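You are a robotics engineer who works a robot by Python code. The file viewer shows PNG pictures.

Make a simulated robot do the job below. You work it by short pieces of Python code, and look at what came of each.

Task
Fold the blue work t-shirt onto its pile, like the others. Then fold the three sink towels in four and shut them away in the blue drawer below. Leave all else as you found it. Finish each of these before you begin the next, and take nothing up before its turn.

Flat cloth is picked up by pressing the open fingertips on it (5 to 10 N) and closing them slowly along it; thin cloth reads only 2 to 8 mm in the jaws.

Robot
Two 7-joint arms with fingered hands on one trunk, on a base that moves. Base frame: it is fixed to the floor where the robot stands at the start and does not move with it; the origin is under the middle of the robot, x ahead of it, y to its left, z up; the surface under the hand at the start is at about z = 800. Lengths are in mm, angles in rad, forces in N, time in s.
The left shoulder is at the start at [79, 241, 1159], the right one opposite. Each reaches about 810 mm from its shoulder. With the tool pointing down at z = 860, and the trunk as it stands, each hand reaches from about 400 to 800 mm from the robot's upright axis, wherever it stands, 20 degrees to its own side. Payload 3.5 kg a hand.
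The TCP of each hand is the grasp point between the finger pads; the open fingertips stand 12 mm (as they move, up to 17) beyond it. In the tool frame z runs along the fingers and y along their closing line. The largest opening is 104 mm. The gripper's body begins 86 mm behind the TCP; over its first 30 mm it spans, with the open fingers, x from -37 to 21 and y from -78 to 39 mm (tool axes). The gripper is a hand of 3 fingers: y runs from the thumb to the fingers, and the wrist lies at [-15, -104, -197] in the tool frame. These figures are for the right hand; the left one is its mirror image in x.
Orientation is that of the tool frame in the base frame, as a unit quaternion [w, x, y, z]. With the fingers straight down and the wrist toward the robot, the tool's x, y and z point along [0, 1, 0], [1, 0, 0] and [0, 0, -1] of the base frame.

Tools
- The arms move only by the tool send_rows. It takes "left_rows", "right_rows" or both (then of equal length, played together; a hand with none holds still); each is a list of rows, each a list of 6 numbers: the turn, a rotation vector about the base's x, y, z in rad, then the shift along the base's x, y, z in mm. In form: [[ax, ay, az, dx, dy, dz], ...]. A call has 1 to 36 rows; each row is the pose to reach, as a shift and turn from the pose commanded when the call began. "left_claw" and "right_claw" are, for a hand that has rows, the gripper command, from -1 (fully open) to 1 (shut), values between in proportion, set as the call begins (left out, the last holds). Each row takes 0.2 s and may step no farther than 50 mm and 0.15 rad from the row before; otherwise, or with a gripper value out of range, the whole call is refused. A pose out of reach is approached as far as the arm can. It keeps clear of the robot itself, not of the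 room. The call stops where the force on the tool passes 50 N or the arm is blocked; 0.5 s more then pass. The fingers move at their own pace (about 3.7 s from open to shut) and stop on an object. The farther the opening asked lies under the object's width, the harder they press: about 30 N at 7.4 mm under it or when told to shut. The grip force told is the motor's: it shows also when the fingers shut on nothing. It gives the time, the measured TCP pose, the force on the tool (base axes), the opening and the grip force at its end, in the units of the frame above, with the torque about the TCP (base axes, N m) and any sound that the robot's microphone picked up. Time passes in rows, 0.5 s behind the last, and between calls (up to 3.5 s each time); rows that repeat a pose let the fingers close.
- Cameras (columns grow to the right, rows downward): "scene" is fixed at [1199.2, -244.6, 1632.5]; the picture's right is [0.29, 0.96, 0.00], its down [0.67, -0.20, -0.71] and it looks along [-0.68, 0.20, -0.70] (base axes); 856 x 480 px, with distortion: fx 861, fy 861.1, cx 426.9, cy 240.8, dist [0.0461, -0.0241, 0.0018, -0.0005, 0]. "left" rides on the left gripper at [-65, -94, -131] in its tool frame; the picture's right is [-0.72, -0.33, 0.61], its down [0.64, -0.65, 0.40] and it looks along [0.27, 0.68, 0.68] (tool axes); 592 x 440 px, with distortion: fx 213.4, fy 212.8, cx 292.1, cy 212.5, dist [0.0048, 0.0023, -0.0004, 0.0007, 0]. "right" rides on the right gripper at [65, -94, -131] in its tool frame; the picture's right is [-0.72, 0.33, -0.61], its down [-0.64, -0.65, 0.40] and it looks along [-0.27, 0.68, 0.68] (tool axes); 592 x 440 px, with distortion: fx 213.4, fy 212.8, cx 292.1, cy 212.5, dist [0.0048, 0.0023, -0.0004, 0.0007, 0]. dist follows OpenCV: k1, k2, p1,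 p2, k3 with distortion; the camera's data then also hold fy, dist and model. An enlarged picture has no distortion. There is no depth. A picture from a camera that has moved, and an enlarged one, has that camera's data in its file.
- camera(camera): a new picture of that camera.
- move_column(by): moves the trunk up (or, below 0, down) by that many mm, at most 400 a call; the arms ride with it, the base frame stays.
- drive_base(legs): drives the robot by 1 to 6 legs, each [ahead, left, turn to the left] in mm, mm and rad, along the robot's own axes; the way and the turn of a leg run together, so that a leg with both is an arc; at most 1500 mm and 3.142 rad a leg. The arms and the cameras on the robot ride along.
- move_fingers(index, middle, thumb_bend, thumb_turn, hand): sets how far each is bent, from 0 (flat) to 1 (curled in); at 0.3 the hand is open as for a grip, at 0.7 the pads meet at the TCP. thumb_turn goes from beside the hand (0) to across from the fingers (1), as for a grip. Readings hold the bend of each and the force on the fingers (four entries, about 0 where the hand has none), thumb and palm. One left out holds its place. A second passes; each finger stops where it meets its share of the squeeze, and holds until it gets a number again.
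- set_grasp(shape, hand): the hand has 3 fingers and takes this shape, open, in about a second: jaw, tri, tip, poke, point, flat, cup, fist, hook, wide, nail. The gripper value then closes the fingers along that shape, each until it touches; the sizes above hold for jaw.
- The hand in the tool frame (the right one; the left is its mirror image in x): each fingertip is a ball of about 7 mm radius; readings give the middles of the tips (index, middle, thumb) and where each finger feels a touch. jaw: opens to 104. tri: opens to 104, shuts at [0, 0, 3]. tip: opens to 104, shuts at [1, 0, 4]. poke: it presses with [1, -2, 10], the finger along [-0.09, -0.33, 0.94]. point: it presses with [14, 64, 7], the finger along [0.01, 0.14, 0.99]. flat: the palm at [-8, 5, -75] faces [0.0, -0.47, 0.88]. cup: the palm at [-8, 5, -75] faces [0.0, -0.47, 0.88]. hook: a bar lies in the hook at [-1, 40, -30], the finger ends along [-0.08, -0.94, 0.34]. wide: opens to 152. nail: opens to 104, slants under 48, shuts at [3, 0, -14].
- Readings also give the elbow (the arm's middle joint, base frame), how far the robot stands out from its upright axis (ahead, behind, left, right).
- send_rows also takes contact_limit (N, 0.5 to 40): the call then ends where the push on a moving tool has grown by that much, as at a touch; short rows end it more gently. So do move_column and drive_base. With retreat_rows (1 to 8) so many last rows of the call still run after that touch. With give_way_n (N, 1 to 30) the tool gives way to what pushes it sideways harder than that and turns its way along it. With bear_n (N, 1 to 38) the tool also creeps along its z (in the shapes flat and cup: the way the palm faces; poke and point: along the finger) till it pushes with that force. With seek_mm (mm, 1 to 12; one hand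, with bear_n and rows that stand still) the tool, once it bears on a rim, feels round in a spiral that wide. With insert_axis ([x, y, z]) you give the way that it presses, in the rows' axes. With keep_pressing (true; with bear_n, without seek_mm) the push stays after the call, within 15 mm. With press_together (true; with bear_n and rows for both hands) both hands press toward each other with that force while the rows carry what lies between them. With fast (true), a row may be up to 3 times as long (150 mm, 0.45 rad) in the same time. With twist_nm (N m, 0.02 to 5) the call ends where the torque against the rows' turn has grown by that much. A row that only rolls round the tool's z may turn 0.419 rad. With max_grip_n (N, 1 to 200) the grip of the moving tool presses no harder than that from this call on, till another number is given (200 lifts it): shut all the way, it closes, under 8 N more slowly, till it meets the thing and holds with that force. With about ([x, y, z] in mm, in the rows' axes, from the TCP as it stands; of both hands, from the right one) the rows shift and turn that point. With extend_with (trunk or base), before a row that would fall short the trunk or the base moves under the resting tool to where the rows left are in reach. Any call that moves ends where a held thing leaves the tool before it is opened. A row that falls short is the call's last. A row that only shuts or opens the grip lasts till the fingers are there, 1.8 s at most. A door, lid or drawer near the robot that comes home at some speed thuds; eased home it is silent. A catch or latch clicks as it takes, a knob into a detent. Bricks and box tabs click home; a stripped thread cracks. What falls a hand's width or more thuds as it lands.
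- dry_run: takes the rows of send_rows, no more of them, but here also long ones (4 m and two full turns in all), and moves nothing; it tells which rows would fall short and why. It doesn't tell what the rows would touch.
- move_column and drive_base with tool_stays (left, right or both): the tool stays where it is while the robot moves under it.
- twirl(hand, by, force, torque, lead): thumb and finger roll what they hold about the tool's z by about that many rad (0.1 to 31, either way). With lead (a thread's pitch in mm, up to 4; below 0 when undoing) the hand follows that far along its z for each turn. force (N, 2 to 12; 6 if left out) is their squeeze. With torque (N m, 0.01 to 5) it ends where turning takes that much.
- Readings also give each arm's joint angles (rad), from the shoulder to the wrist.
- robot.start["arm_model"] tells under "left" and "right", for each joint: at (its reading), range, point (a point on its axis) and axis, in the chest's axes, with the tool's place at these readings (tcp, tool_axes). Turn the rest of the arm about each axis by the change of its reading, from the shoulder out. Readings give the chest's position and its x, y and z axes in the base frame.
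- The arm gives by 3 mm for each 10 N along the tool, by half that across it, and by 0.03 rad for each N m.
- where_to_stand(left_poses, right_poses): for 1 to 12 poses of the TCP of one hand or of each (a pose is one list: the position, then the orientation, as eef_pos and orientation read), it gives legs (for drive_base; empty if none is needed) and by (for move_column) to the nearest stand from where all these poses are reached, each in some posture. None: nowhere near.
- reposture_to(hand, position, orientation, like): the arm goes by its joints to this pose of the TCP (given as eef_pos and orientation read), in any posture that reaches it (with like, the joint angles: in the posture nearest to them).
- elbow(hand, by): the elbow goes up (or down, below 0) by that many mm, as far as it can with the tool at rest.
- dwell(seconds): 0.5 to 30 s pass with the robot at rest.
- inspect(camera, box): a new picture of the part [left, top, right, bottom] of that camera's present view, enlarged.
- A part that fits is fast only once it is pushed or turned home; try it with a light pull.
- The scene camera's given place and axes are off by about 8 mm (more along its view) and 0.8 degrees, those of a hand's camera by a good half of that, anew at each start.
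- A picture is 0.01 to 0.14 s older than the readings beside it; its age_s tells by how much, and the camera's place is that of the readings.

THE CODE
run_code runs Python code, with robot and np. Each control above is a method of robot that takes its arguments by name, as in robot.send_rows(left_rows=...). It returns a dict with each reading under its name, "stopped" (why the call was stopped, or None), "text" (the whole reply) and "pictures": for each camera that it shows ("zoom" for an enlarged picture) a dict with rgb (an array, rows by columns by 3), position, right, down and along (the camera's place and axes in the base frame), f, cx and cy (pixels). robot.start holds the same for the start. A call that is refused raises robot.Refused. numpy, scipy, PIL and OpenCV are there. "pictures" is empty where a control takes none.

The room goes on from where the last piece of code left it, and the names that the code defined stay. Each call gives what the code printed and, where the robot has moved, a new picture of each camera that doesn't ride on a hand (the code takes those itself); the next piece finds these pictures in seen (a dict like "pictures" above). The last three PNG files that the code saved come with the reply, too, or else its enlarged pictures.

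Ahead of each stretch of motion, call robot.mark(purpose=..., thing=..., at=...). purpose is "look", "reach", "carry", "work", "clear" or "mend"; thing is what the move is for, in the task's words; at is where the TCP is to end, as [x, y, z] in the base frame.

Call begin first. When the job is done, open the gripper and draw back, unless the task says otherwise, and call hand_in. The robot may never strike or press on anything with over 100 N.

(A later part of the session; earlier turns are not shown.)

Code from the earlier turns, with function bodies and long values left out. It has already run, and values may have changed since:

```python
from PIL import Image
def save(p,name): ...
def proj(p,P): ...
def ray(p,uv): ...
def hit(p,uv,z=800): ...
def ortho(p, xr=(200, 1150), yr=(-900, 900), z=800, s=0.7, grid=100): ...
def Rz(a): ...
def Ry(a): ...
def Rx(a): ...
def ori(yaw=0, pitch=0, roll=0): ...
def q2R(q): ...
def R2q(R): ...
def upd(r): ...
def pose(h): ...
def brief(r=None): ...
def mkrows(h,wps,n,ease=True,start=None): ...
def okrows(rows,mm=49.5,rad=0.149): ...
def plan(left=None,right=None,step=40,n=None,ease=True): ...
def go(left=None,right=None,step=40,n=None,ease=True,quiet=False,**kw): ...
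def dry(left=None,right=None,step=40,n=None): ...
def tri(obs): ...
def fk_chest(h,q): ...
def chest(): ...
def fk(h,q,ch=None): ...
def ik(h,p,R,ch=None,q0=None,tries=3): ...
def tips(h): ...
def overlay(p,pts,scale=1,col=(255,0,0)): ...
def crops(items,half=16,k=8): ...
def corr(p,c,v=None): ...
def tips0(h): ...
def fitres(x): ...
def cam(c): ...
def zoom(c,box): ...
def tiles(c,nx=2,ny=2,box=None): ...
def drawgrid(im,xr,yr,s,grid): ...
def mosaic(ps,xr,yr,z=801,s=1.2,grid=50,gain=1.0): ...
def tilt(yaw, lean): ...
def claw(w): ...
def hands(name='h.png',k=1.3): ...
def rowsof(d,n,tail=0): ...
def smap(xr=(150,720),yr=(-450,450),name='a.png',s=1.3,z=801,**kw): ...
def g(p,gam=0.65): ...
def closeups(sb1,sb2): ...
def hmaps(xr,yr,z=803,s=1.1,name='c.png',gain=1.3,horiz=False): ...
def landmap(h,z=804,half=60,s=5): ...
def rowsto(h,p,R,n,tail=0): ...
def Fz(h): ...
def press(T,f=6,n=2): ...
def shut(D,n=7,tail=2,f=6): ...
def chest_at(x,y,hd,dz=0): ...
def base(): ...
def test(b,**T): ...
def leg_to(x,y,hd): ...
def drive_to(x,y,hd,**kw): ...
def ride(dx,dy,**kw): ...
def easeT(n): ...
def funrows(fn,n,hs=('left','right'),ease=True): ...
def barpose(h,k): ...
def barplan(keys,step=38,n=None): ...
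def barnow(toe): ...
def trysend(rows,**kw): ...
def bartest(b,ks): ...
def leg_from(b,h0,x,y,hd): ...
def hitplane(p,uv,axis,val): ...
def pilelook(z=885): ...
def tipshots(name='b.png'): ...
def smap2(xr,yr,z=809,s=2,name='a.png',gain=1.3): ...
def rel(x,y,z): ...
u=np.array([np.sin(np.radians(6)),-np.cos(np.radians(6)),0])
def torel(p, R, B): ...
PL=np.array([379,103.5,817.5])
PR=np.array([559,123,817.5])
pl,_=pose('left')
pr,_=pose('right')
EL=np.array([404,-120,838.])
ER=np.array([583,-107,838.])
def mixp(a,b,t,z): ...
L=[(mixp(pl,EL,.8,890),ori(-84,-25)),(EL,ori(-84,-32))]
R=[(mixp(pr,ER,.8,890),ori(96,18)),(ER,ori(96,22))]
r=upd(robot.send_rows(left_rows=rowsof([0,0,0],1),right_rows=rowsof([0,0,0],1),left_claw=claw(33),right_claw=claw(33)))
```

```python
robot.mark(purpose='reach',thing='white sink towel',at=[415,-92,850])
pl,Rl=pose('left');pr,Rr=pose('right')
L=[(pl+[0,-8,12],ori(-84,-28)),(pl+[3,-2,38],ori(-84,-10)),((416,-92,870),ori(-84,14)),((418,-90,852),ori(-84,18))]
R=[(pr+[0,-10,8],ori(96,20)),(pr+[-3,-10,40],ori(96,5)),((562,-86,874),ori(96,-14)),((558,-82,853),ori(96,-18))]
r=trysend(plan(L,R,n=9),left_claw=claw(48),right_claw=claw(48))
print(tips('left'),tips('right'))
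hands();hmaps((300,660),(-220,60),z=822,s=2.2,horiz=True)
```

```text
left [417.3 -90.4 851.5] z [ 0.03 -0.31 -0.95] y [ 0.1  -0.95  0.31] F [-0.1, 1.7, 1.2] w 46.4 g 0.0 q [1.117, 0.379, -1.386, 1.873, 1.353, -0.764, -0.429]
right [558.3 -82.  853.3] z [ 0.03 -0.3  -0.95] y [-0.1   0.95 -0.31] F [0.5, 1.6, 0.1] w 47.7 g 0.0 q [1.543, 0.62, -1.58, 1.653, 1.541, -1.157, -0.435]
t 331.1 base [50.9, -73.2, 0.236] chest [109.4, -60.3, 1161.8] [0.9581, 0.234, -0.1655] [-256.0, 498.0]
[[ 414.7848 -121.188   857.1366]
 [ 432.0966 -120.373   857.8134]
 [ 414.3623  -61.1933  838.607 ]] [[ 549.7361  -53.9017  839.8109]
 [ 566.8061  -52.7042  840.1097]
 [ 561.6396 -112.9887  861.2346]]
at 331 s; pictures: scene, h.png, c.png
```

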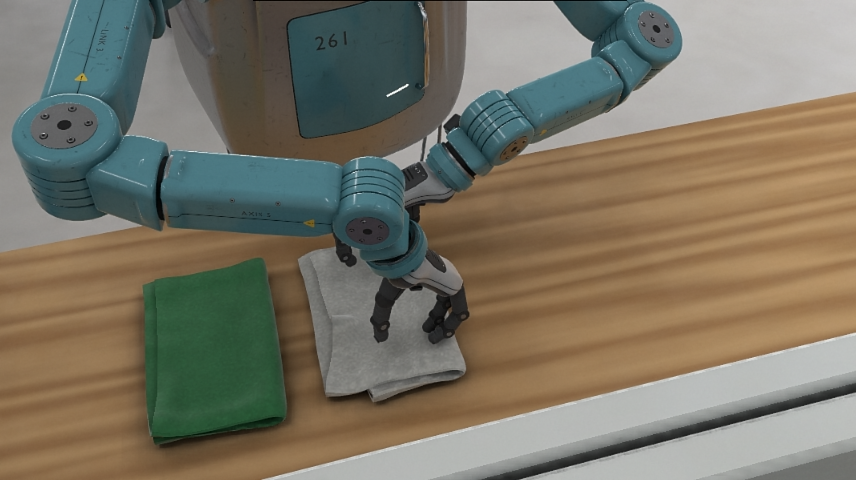

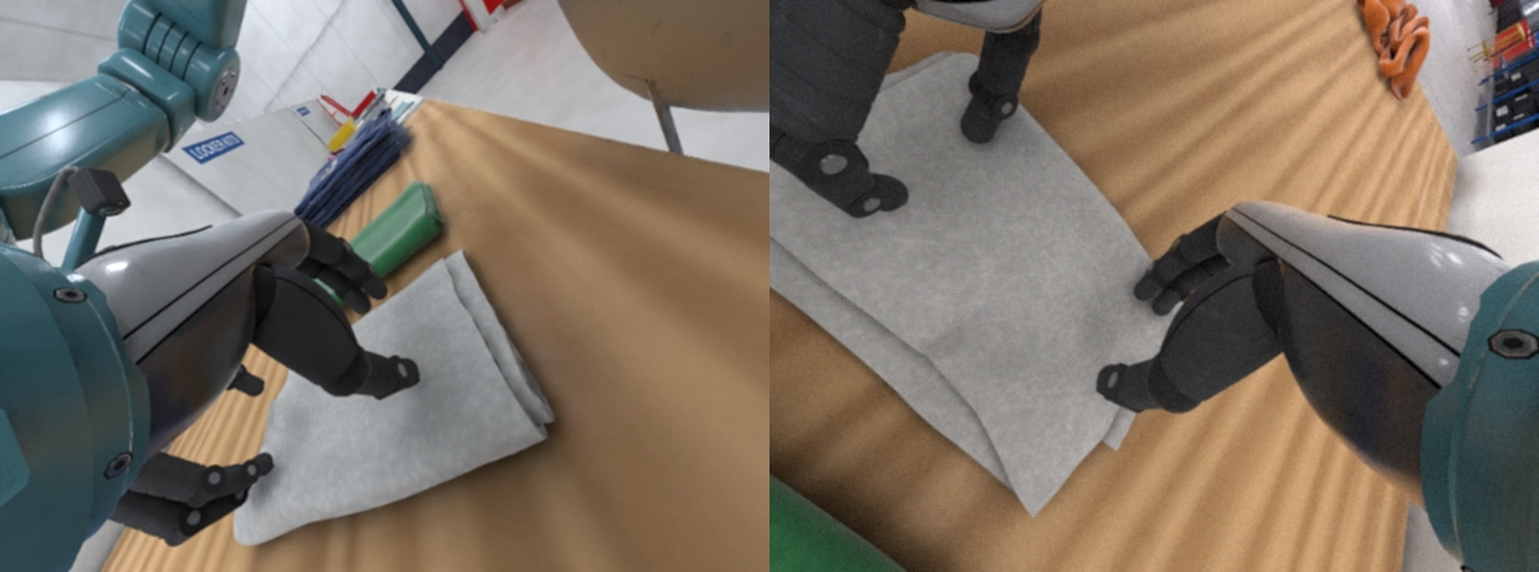

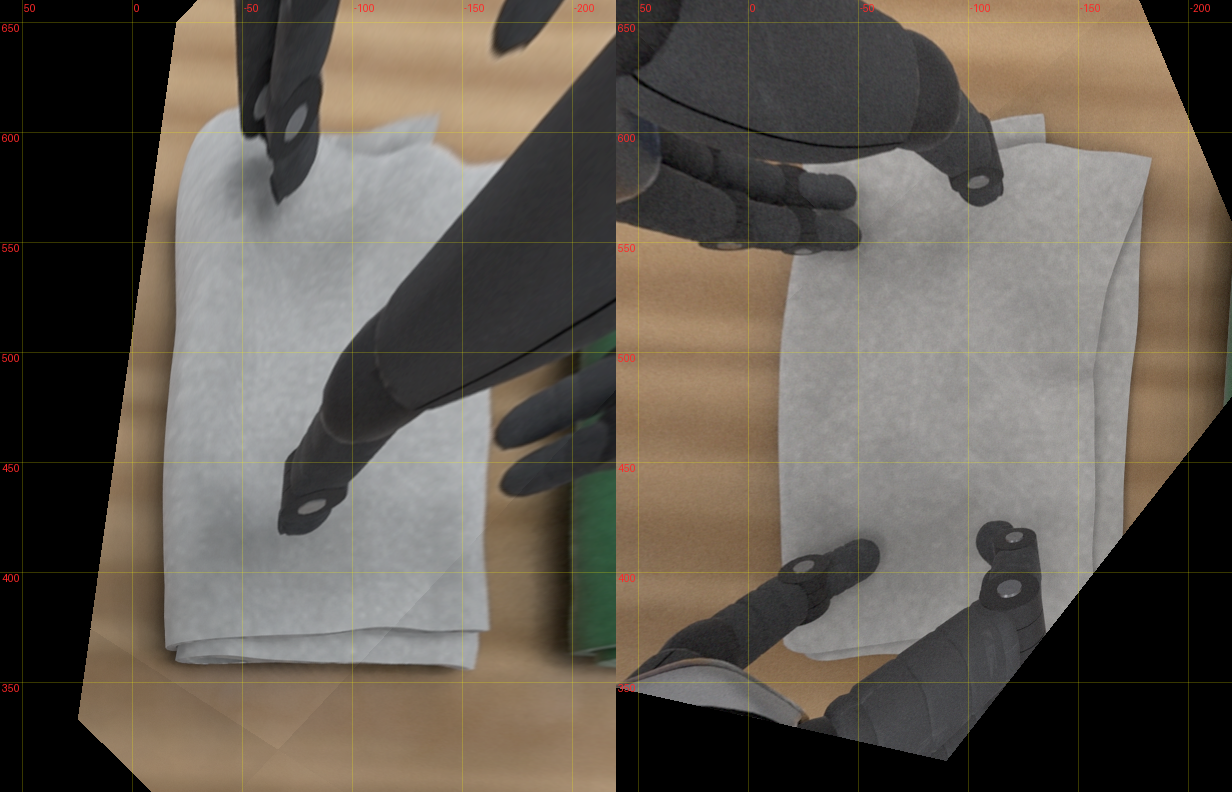

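```python
Z=zoom('scene',[270,230,490,420]);Image.fromarray(g(Z,.8)).save('a.png')
Z2=zoom('right',[0,180,330,420]);Image.fromarray(g(Z2,.8)).save('b.png')
S=cam('scene');Rr=cam('right')
print(tri([(S,(327,394)),(Rr,(203,398))]))
print(tri([(S,(372,398)),(Rr,(268,346))]))
smap2((330,660),(-240,60),z=812,s=2.5,name='c.png')
```

```text
(array([ 591.6593, -185.8011,  815.197 ]), [array([0.4, 0. ]), array([-0.5,  0.6])])
(array([ 612.2181, -136.3002,  815.7625]), [array([ 2.3, -0.4]), array([-2.2,  2.7])])
at 331 s; pictures: a.png, b.png, c.png
```

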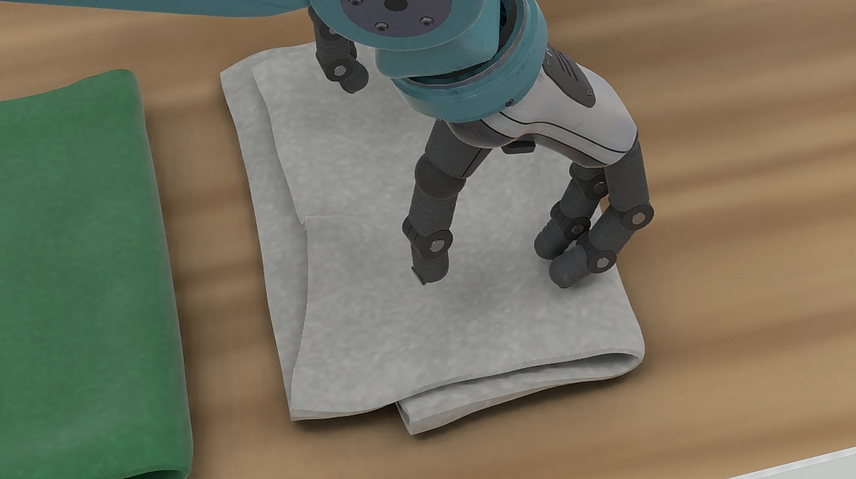

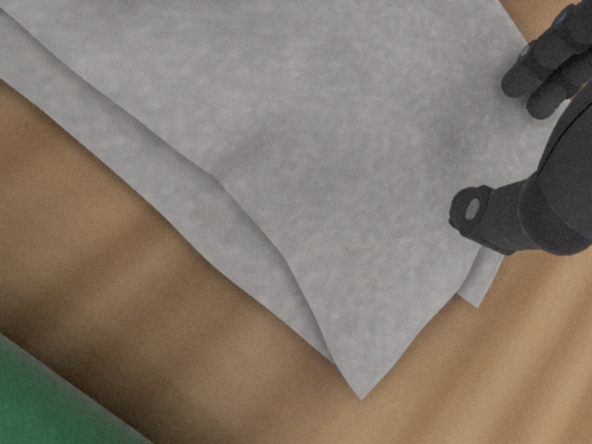

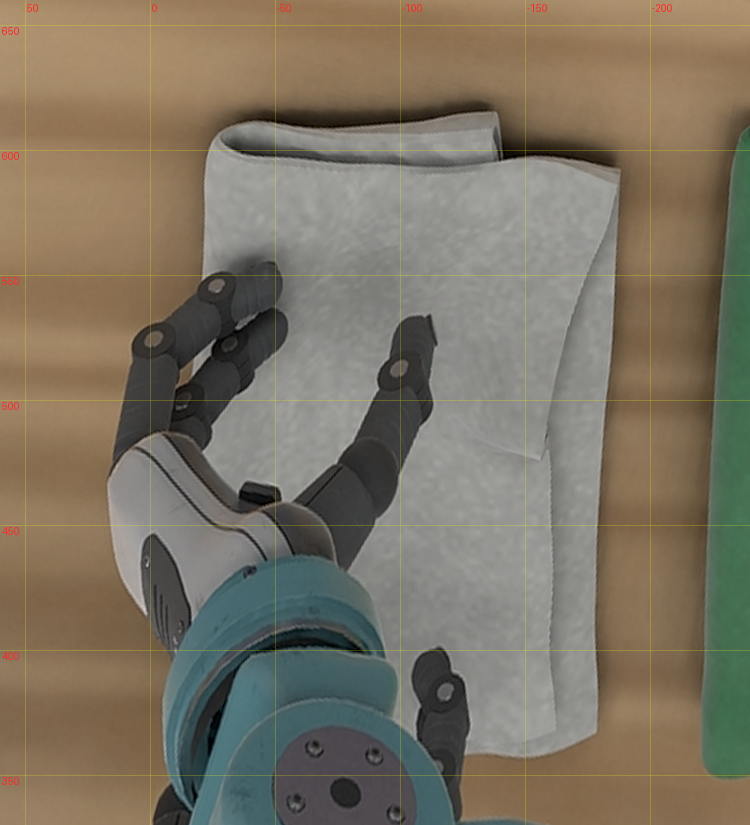

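```python
robot.mark(purpose='mend',thing='white sink towel',at=[566,-161,829])
pl,Rl=pose('left');pr,Rr=pose('right')
hd=base()[1]
L=[(pl+[0,15,45],ori(-75,12)),(rel(440,130,980),ori(hd-15,-8))]
R=[((562,-105,872),ori(96,-6)),((566,-155,868),ori(96,14)),((566,-162,845),ori(96,18))]
r=trysend(plan(L,R,n=12),right_claw=claw(70))
print(tips('right'))
Z=zoom('scene',[230,230,490,430]);Image.fromarray(g(Z,.8)).save('a.png');hands()
```

```text
left [447.3 157.4 979.7] z [-0.13 -0.   -0.99] y [ 0.99 -0.03 -0.13] F [-0.2, 0.5, 0.4] w 46.4 g 0.1 q [1.41, 0.735, -1.082, 2.258, 1.07, -1.702, 1.08]
right [ 566.  -162.4  844.3] z [-0.03  0.31 -0.95] y [-0.1   0.95  0.31] F [-1.0, 1.0, -0.8] w 68.2 g 0.1 q [1.131, 1.047, -1.26, 1.62, 2.21, -0.89, -1.326]
t 333.9 base [50.9, -73.2, 0.236] chest [109.7, -60.3, 1161.1] [0.9579, 0.2339, -0.1663] [-256.0, 498.0]
[[ 555.8247 -122.3564  853.68  ]
 [ 572.6297 -120.5575  853.3078]
 [ 570.0641 -201.5404  827.5222]]
at 334 s; pictures: scene, a.png, h.png
```

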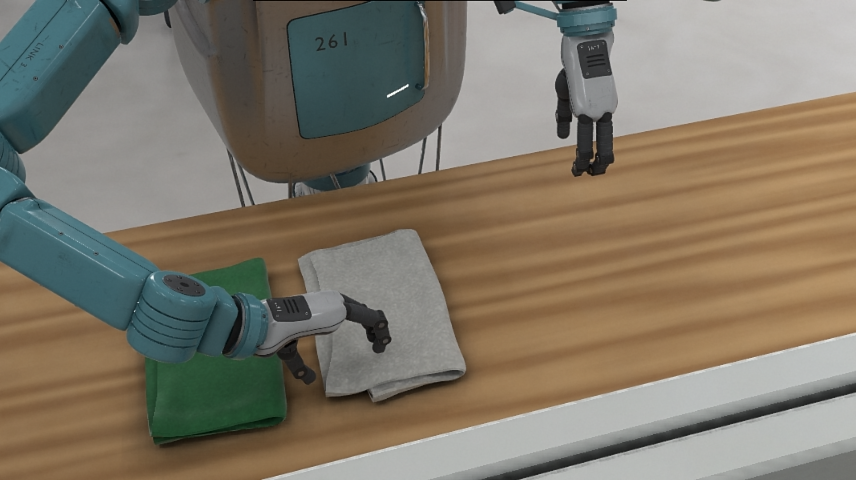

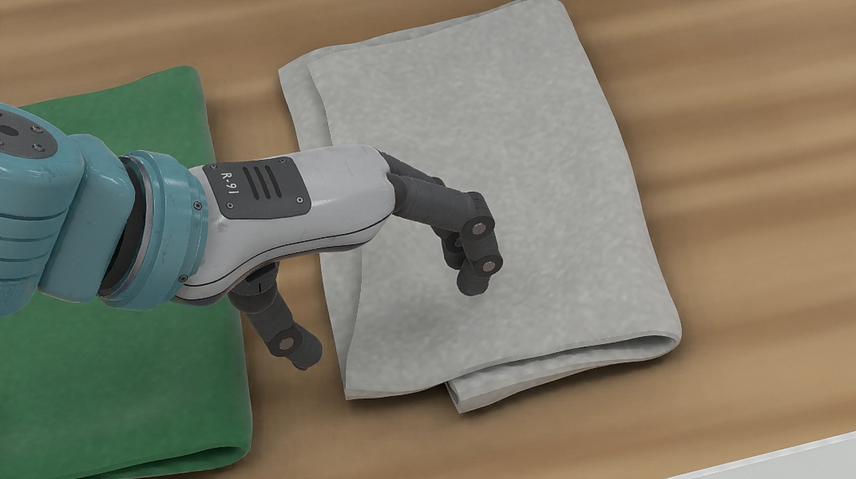

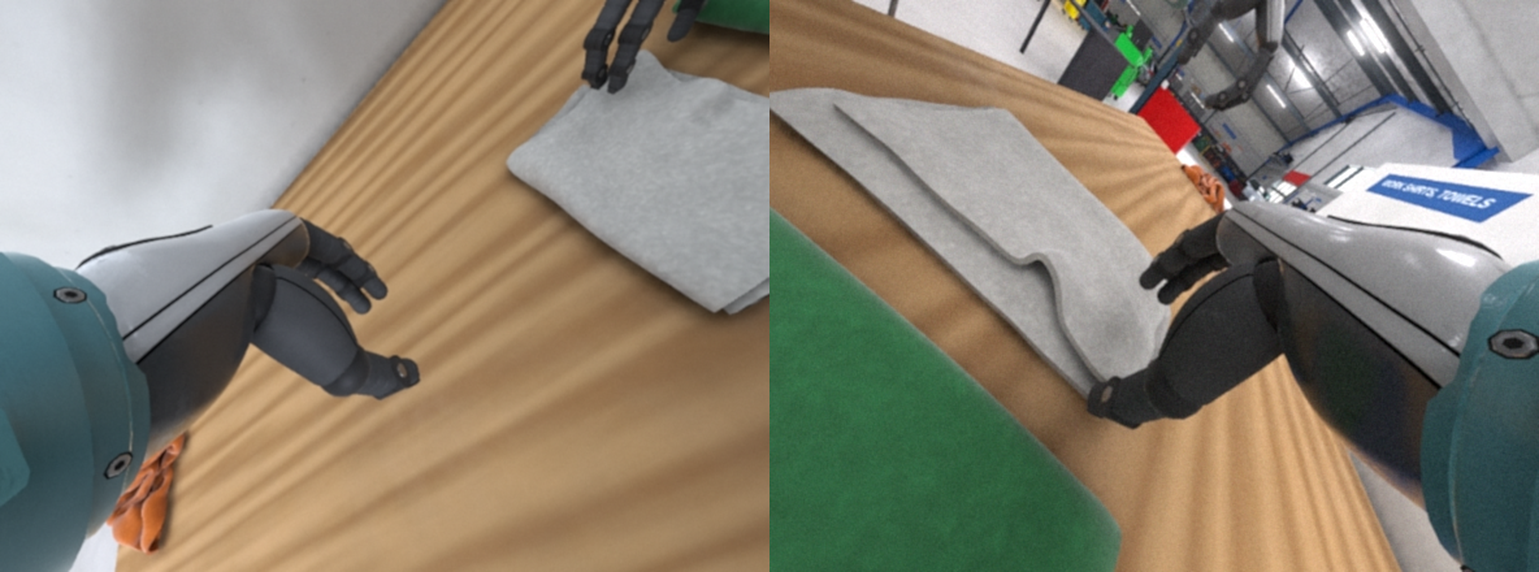

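```python
pr,Rr=pose('right')
go(None,[(pr+[5,4,-15],None),(pr+[8,14,-16],None),(pr+[16,34,-15],None),(pr+[23,52,-13],None)],n=8)
print(tips('right'))
Z=zoom('scene',[230,230,490,430]);Image.fromarray(g(Z,.8)).save('a.png');hands()
```

```text
left [447.4 157.3 979.8] z [-0.13 -0.   -0.99] y [ 0.99 -0.03 -0.13] F [-0.6, 0.1, 0.6] w 46.4 g 0.0 q [1.408, 0.733, -1.084, 2.258, 1.068, -1.7, 1.079]
right [ 588.6 -109.6  831. ] z [-0.03  0.3  -0.95] y [-0.1   0.95  0.31] F [-0.7, 0.2, -0.6] w 68.5 g 0.1 q [1.183, 0.866, -1.307, 1.478, 2.157, -0.864, -1.281]
t 335.9 base [50.9, -73.2, 0.236] chest [109.5, -60.3, 1161.6] [0.958, 0.2339, -0.1658] [-256.0, 498.0]
[[ 578.4288  -69.5524  840.3674]
 [ 595.2339  -67.7554  839.9949]
 [ 592.6602 -148.746   814.2344]]
at 336 s; pictures: scene, a.png, h.png
```

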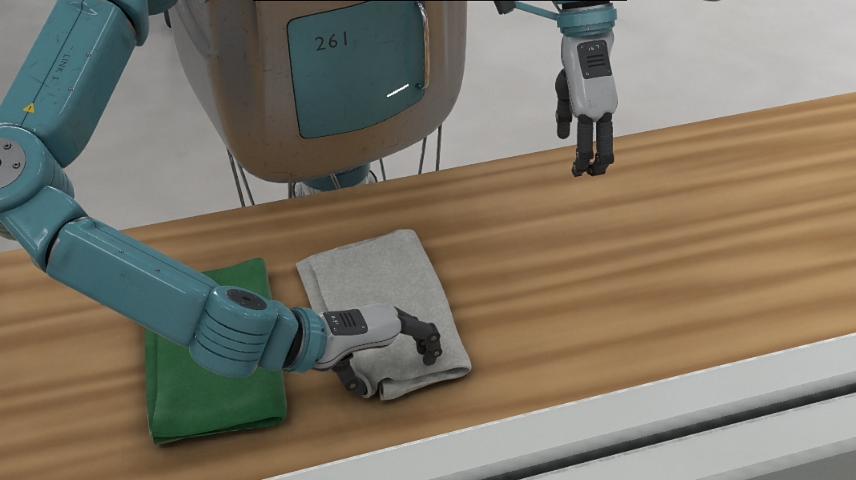

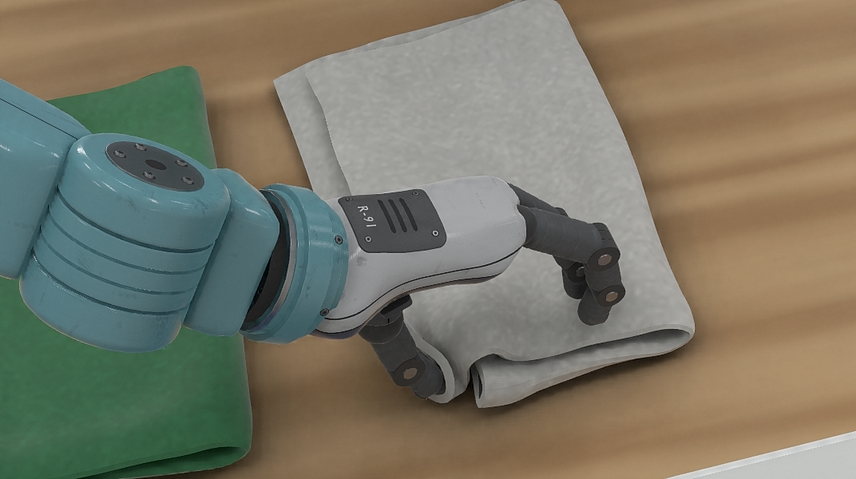

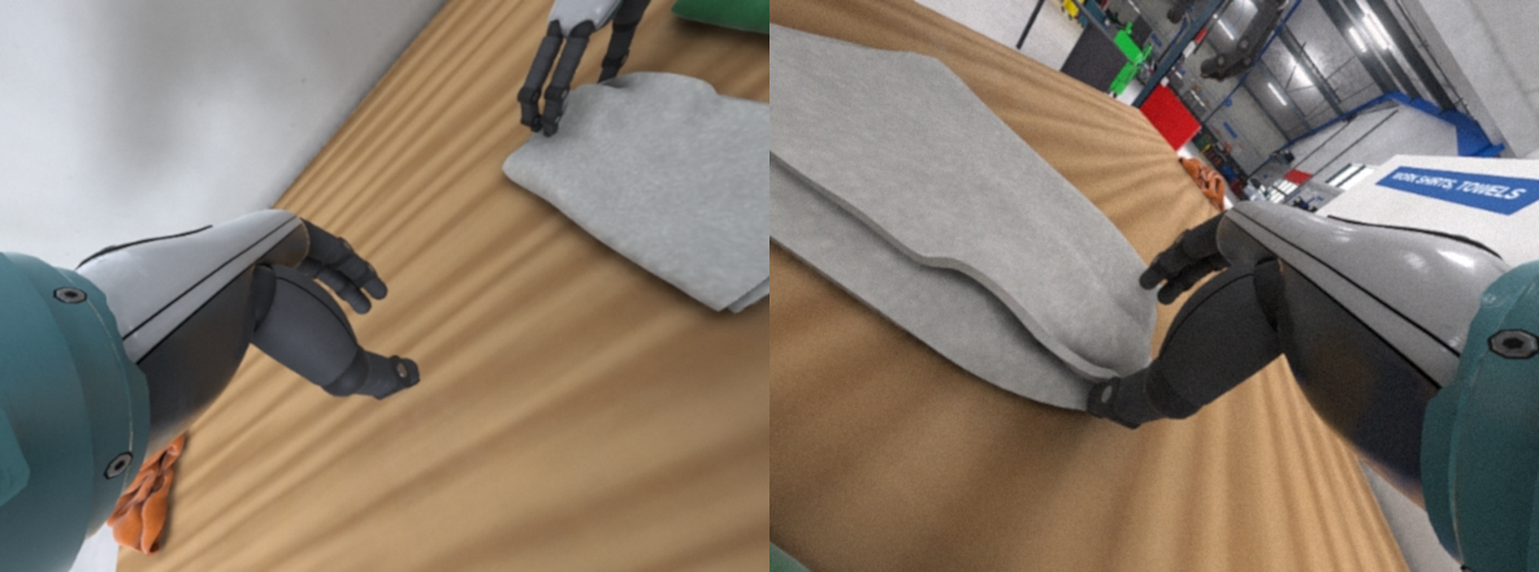

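```python
pr,Rr=pose('right')
go(None,[(pr+[-6,-22,0],None),(pr+[-12,-44,6],None),(pr+[-15,-52,45],ori(90,12))],n=7)
Z=zoom('scene',[230,220,500,430]);Image.fromarray(g(Z,.8)).save('a.png');hands();smap2((330,660),(-240,60),z=814,s=2.5,name='c.png')
```

```text
left [447.2 157.2 979.9] z [-0.13 -0.   -0.99] y [ 0.99 -0.03 -0.13] F [-0.4, 0.2, 0.5] w 46.4 g 0.1 q [1.407, 0.735, -1.086, 2.258, 1.066, -1.698, 1.077]
right [ 573.6 -162.2  876.3] z [ 0.    0.21 -0.98] y [0.   0.98 0.21] F [0.1, 0.2, -0.4] w 68.5 g 0.1 q [1.283, 1.089, -1.344, 1.738, 2.044, -0.834, -1.014]
t 337.6 base [50.9, -73.2, 0.236] chest [109.1, -60.4, 1162.2] [0.9581, 0.234, -0.1651] [-256.0, 498.0]
at 338 s; pictures: scene, a.png, h.png, c.png
```

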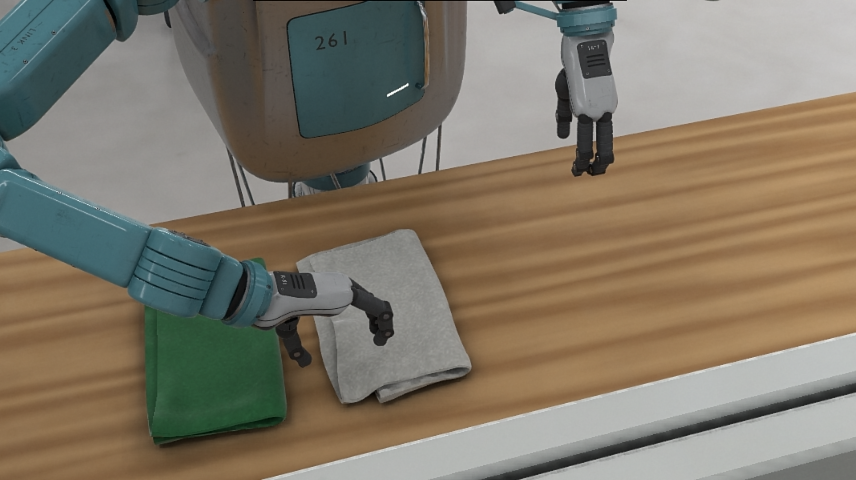

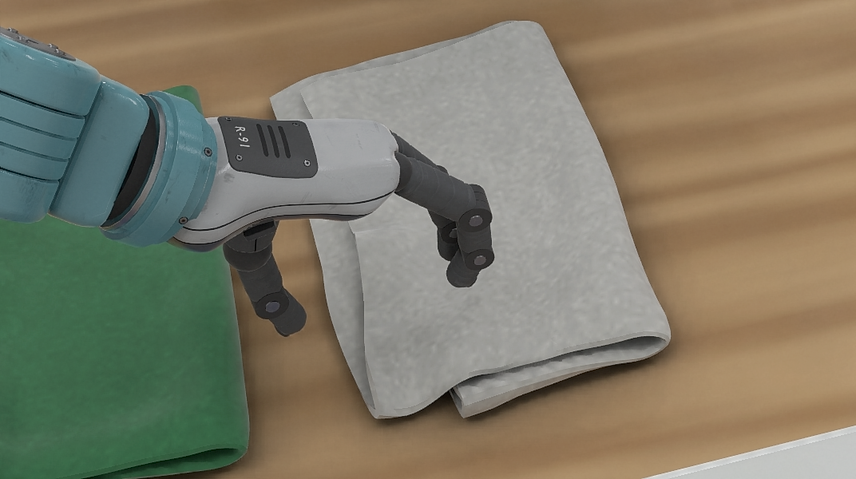

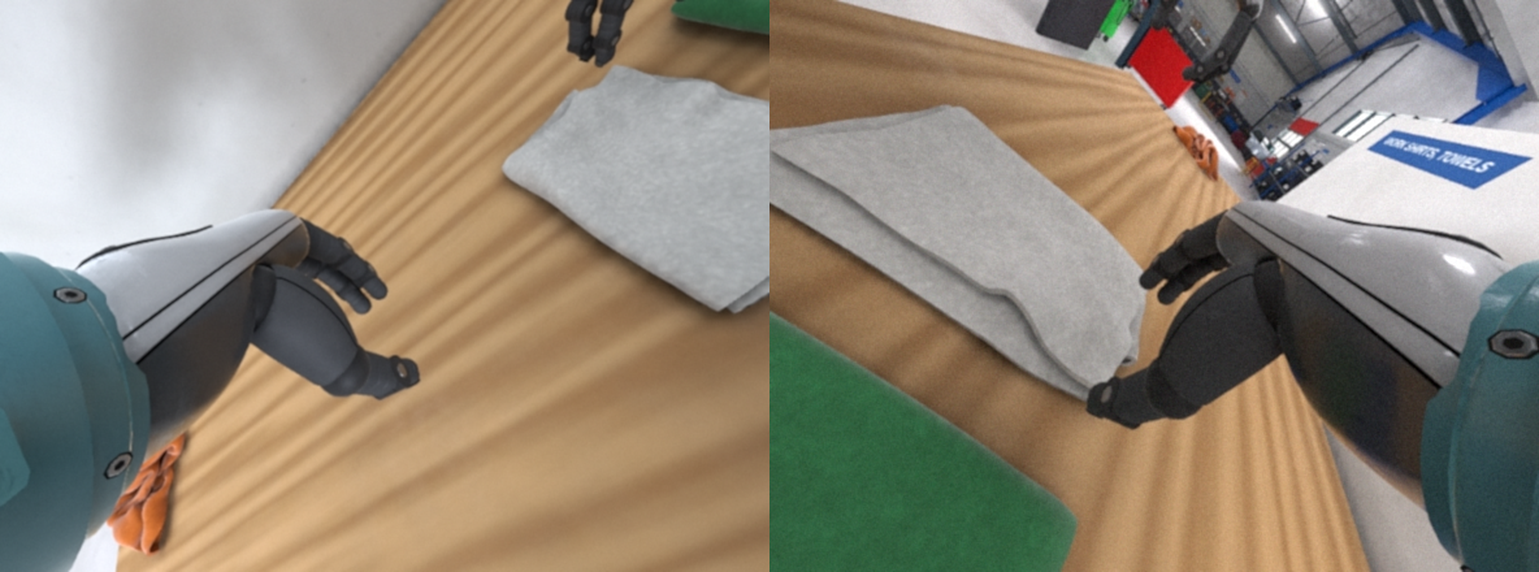

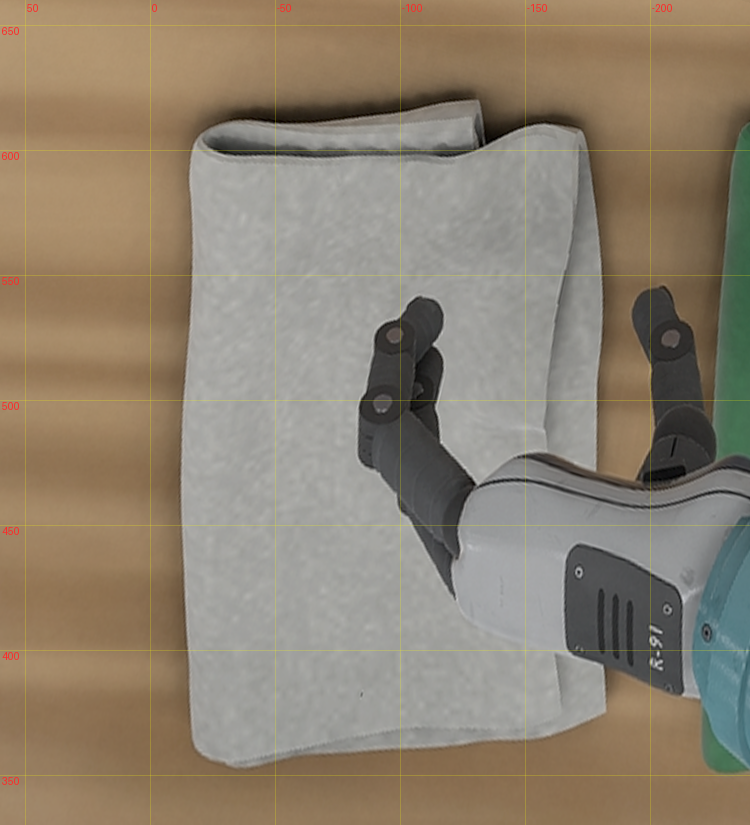

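```python
robot.mark(purpose='reach',thing='orange sink towel',at=[540,980,1000])
hd=base()[1]
R=[((560,-150,940),ori(70,4)),(rel(450,-125,1000),ori(hd,-10))]
L=[(rel(450,125,1000),ori(hd,-10))]
r=trysend(plan(L,R,step=42),left_claw=claw(40),right_claw=claw(40))
drive_to(70,860,0)
hands();hmaps((440,800),(700,1020),z=815,s=2.4,horiz=True)
```

```text
left [458.6 155.  999.7] z [-0.17 -0.04 -0.98] y [ 0.96  0.24 -0.18] F [0.1, 0.7, 0.6] w 41.0 g 0.1 q [1.616, 0.668, -1.236, 2.166, 1.162, -1.777, 1.381]
right [ 517.8  -87.3 1000.3] z [-0.17 -0.04 -0.98] y [ 0.96  0.23 -0.18] F [0.4, 0.9, 0.4] w 39.0 g 0.0 q [1.794, 0.693, -1.433, 2.164, 1.237, -1.635, 1.44]
t 340.5 base [50.9, -73.2, 0.236] chest [109.6, -60.3, 1161.4] [0.958, 0.2339, -0.1659] [-256.0, 498.0]
leg [130.747 926.449  -0.239]
STOPPED: stopped in leg 1: the robot was blocked (the scanner: something stands in the base's way); the commanded pose is now the measured one
left [524.8 953.9 999.8] z [-0.18  0.   -0.98] y [ 0.98  0.   -0.18] F [-0.3, 0.5, 0.2] w 41.0 g 0.0 q [1.616, 0.667, -1.236, 2.166, 1.162, -1.777, 1.381]
right [ 524.2  704.2 1000.2] z [-0.18  0.   -0.98] y [ 0.98 -0.   -0.18] F [0.0, 1.9, 0.4] w 39.0 g 0.0 q [1.794, 0.693, -1.435, 2.164, 1.236, -1.634, 1.438]
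t 349.9 base [71.5, 833.0, -0.005] chest [134.3, 828.7, 1161.4] [0.9861, -0.0028, -0.1659] [-255.0, 499.0]
(array([ 71.5, 833. ]), np.float64(-0.16615729479470026))
at 350 s; pictures: scene, h.png, c.png
```

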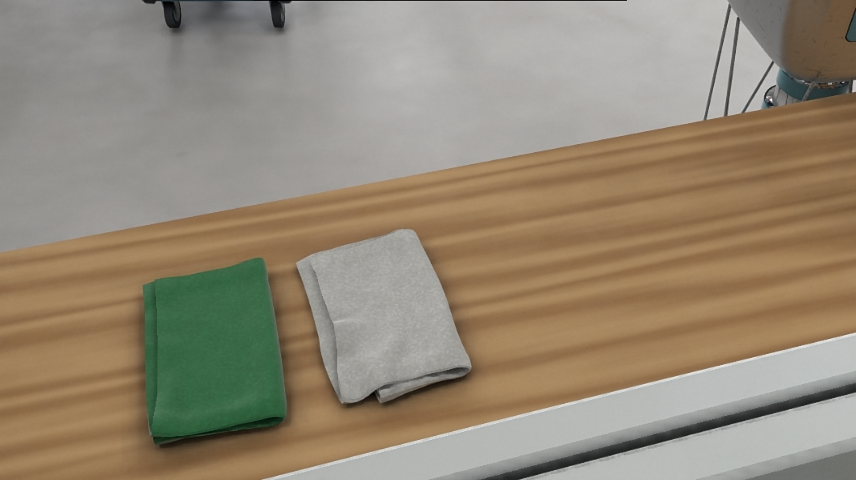

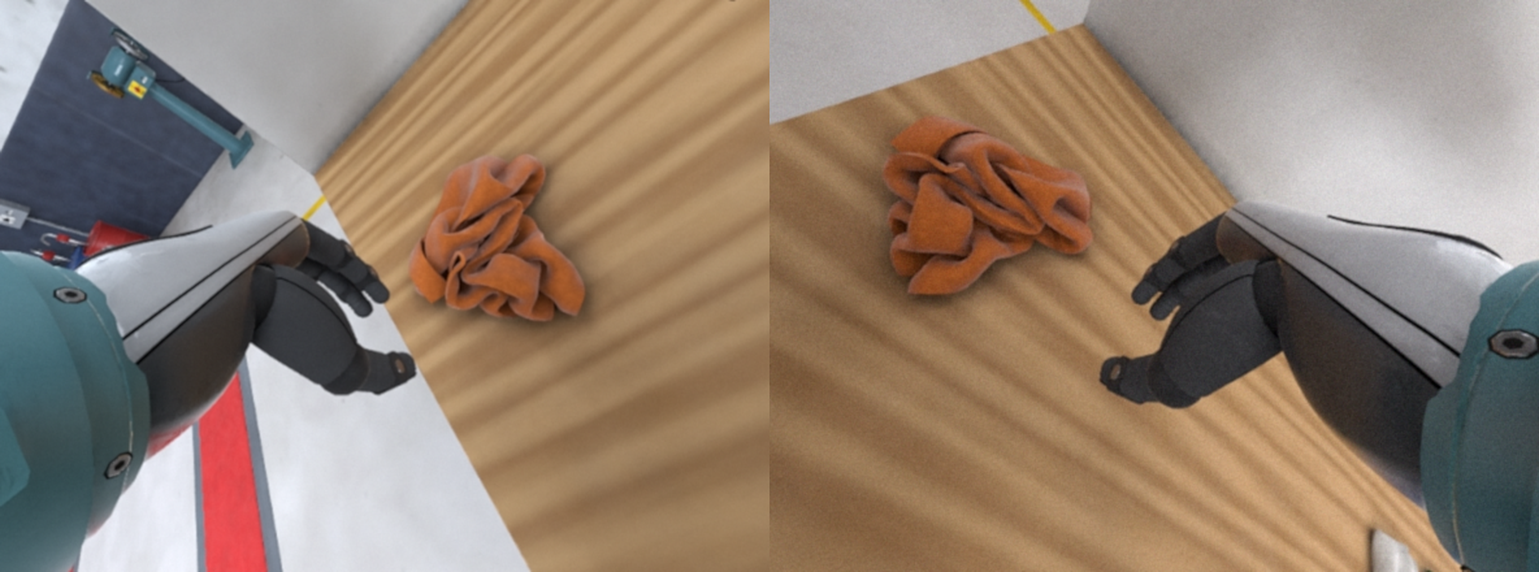

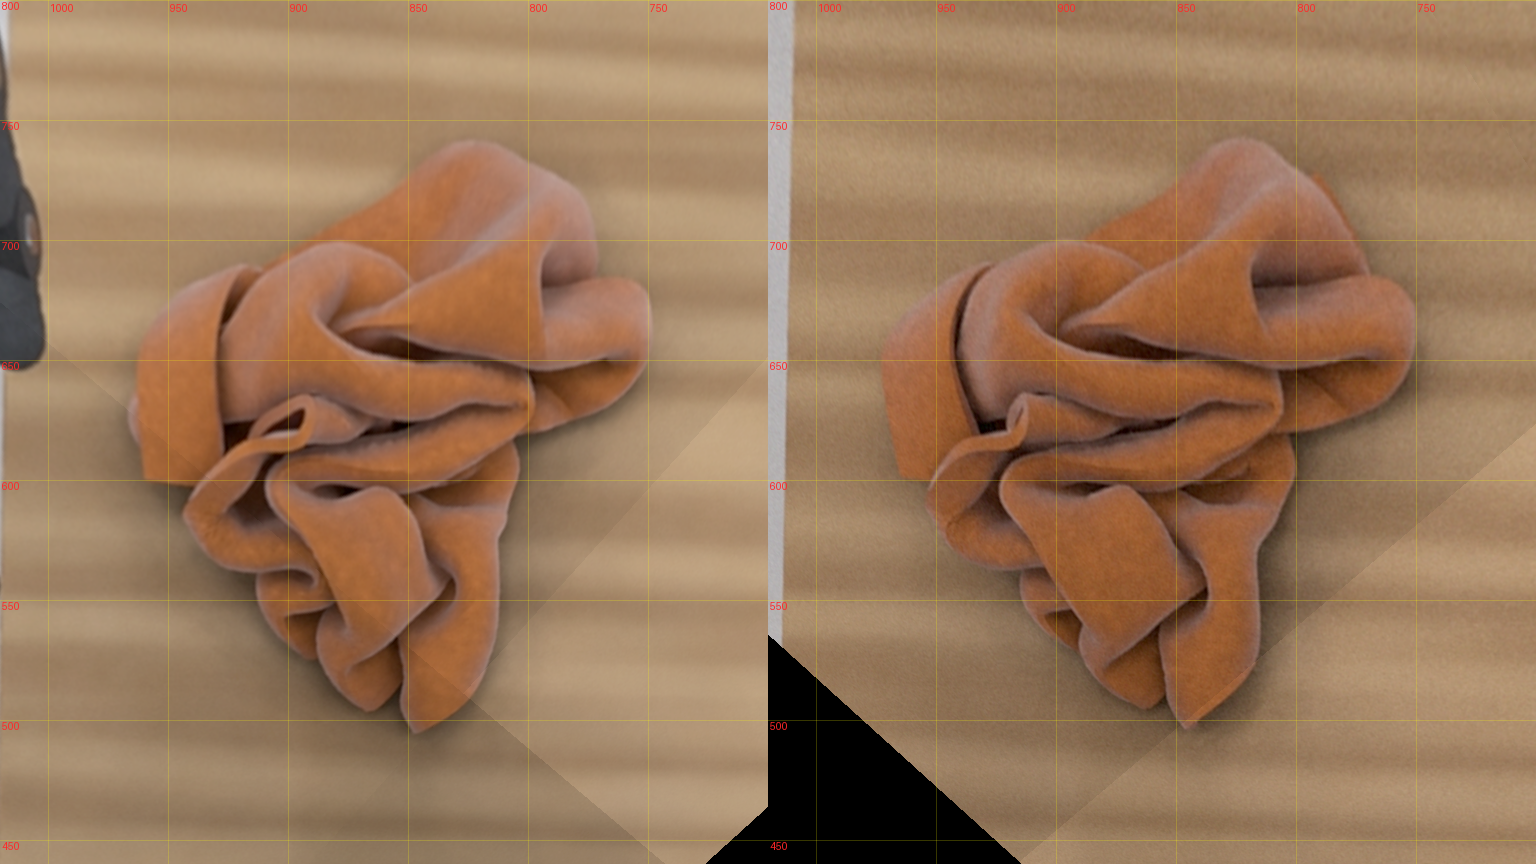

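```python
a=zoom('left',[305,105,465,260]);b=zoom('right',[75,80,260,240])
print(a['rgb'].shape,b['rgb'].shape)
Image.fromarray(g(a,.7)).resize((1184,int(1184*a['rgb'].shape[0]/a['rgb'].shape[1])),Image.LANCZOS).save('a.png')
Image.fromarray(g(b,.7)).resize((1184,int(1184*b['rgb'].shape[0]/b['rgb'].shape[1])),Image.LANCZOS).save('b.png')
print(r['text'][:300])
```

```text
(444, 592, 3) (444, 592, 3)
clock: 340.5
left_eef_pos: [458.6, 155.0, 999.7]
left_orientation: [-0.055, 0.614, 0.784, -0.07]
left_contact_force: [0.1, 0.7, 0.6]
left_moment: [-0.08, 0.02, -0.02]
left_grip_width: 41.0
left_grasp_force: 0.1
left_shape: jaw
left_bend: [0.55, 0.54, 0.54, 1.0]
left_finger forces: [0.1, 0.0, 0.0, 0.
at 350 s; pictures: a.png, b.png
```

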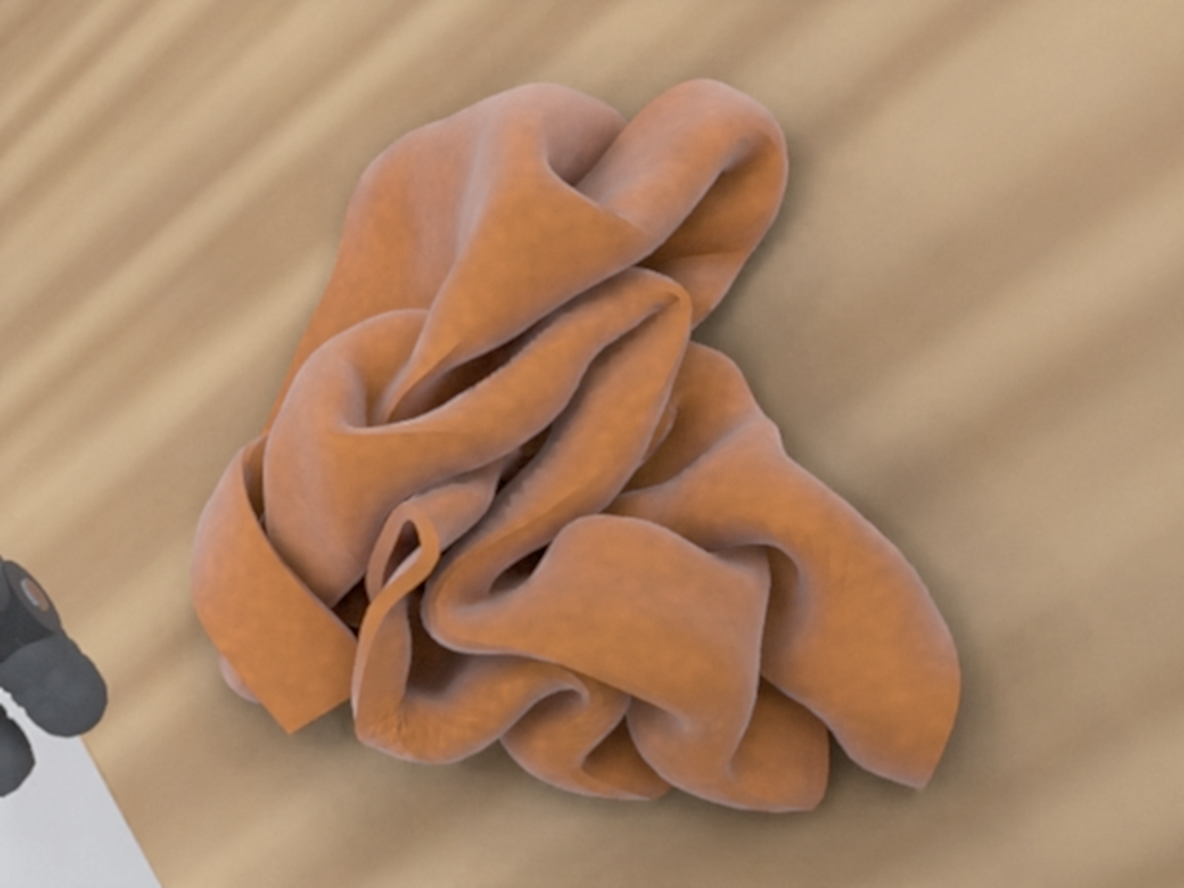

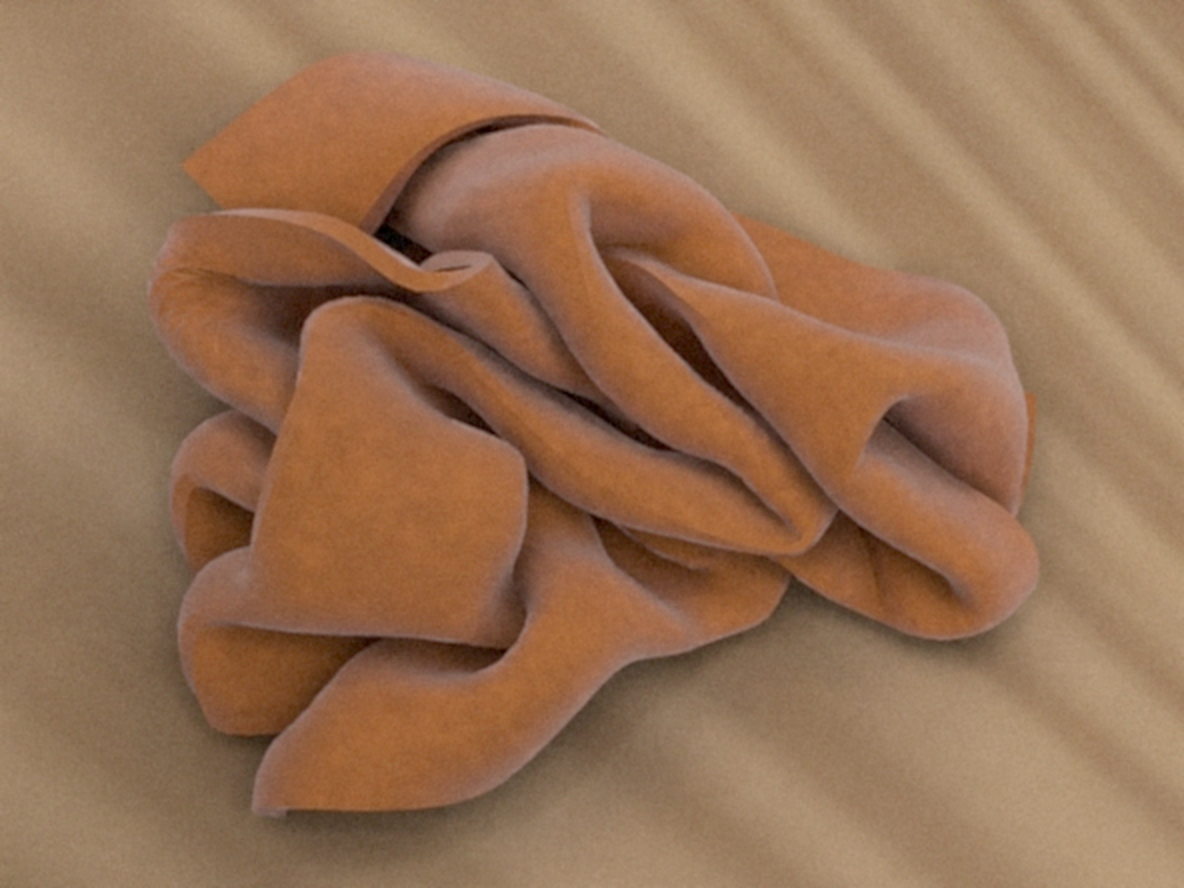

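```python
print('corner',tri([(a,(291/2,734/2)),(b,(183/2,167/2))]))
print('tip C3',tri([(a,(920/2,787/2)),(b,(262/2,812/2))]))
print('loop',tri([(a,(412/2,502/2)),(b,(490/2,258/2))]))
print('C2',hit(b,(1036/2,394/2),805))
B0=(71.5,833,0)
test(B0,left=[((612,1000,880),ori(-90,35)),((612,950,835),ori(-90,35)),((612,950,835),ori(-60,35)),((612,950,835),ori(-70,45))])
pl,_=pose('left')
rows=plan([((560,1000,965),ori(-40,10)),((600,1005,895),ori(-70,35))],None)
print(len(rows['left_rows']),robot.dry_run(**rows)['text'][:500])
```

```text
corner (array([595.6007, 956.8788, 826.1165]), [array([-1.2, -1.3]), array([-1.6,  1.5])])
tip C3 (array([496.4797, 846.1099, 804.7475]), [array([-1.4, -1.3]), array([-1.5,  1.4])])
loop (array([606.295 , 888.7402, 867.4818]), [array([-1.7, -1.8]), array([-1.9,  2. ])])
C2 [736.8019 791.0875 805.    ]
(71.5, 833, 0)
   l 0 [ 1.18  0.74 -1.17  1.1   2.51 -1.22 -1.65]
   l 0 [ 1.08  0.6  -1.1   1.04  2.39 -1.16 -1.67]
   l 0 [ 1.31  0.9  -1.73  1.63  0.26  0.25  0.91]
   l 0 [ 1.19  0.82 -1.62  1.37  0.16  0.66  0.92]
14 every row is in reach
left fingertips at the last pose, as now bent (base frame): [[603.0, 980.0, 907.0], [619.0, 986.0, 907.0], [593.0, 1025.0, 876.0]]
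at 350 s; pictures: scene
```

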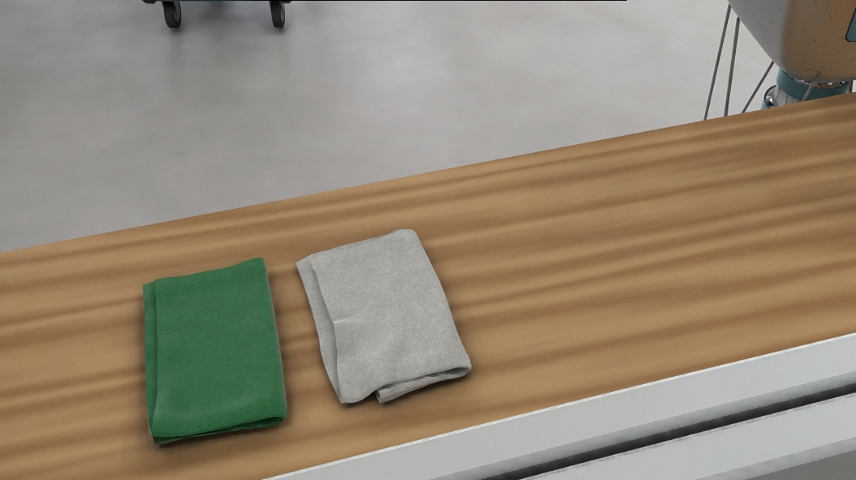

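```python
robot.mark(purpose='reach',thing='orange sink towel',at=[604,948,833])
rows=plan([((545,985,950),ori(-30,12)),((570,1000,880),ori(-55,35))],None)
r=trysend(rows,left_claw=claw(34))
print(tips('left'))
a2=cam('left');Image.fromarray(g(a2,.7)).resize((1184,880),Image.LANCZOS).save('a.png')
uv=proj(a2,np.array([[600,950,830.]]))[0];print(uv)
a3=zoom('left',[uv[0]-70,uv[1]-70,uv[0]+90,uv[1]+50]);Image.fromarray(g(a3,.7)).resize((1184,888),Image.LANCZOS).save('b.png')
```

```text
left [ 570.5 1000.1  880.6] z [ 0.33 -0.47 -0.82] y [ 0.47 -0.67  0.57] F [0.4, 1.7, 2.0] w 33.9 g 0.1 q [1.679, 1.152, -2.126, 1.948, 1.0, 0.244, 0.26]
right [ 524.3  704.3 1000.2] z [-0.18  0.   -0.98] y [ 0.98  0.   -0.18] F [0.2, 1.8, 0.1] w 39.0 g 0.0 q [1.794, 0.693, -1.435, 2.164, 1.236, -1.635, 1.438]
t 352.6 base [71.5, 833.0, -0.005] chest [134.4, 828.8, 1161.4] [0.9861, -0.0028, -0.166] [-255.0, 499.0]
[[ 578.3491  978.3314  891.5599]
 [ 591.8381  988.7142  890.4706]
 [ 560.3925 1016.0644  863.6216]]
[333.5216 255.8545]
at 353 s; pictures: scene, a.png, b.png
```

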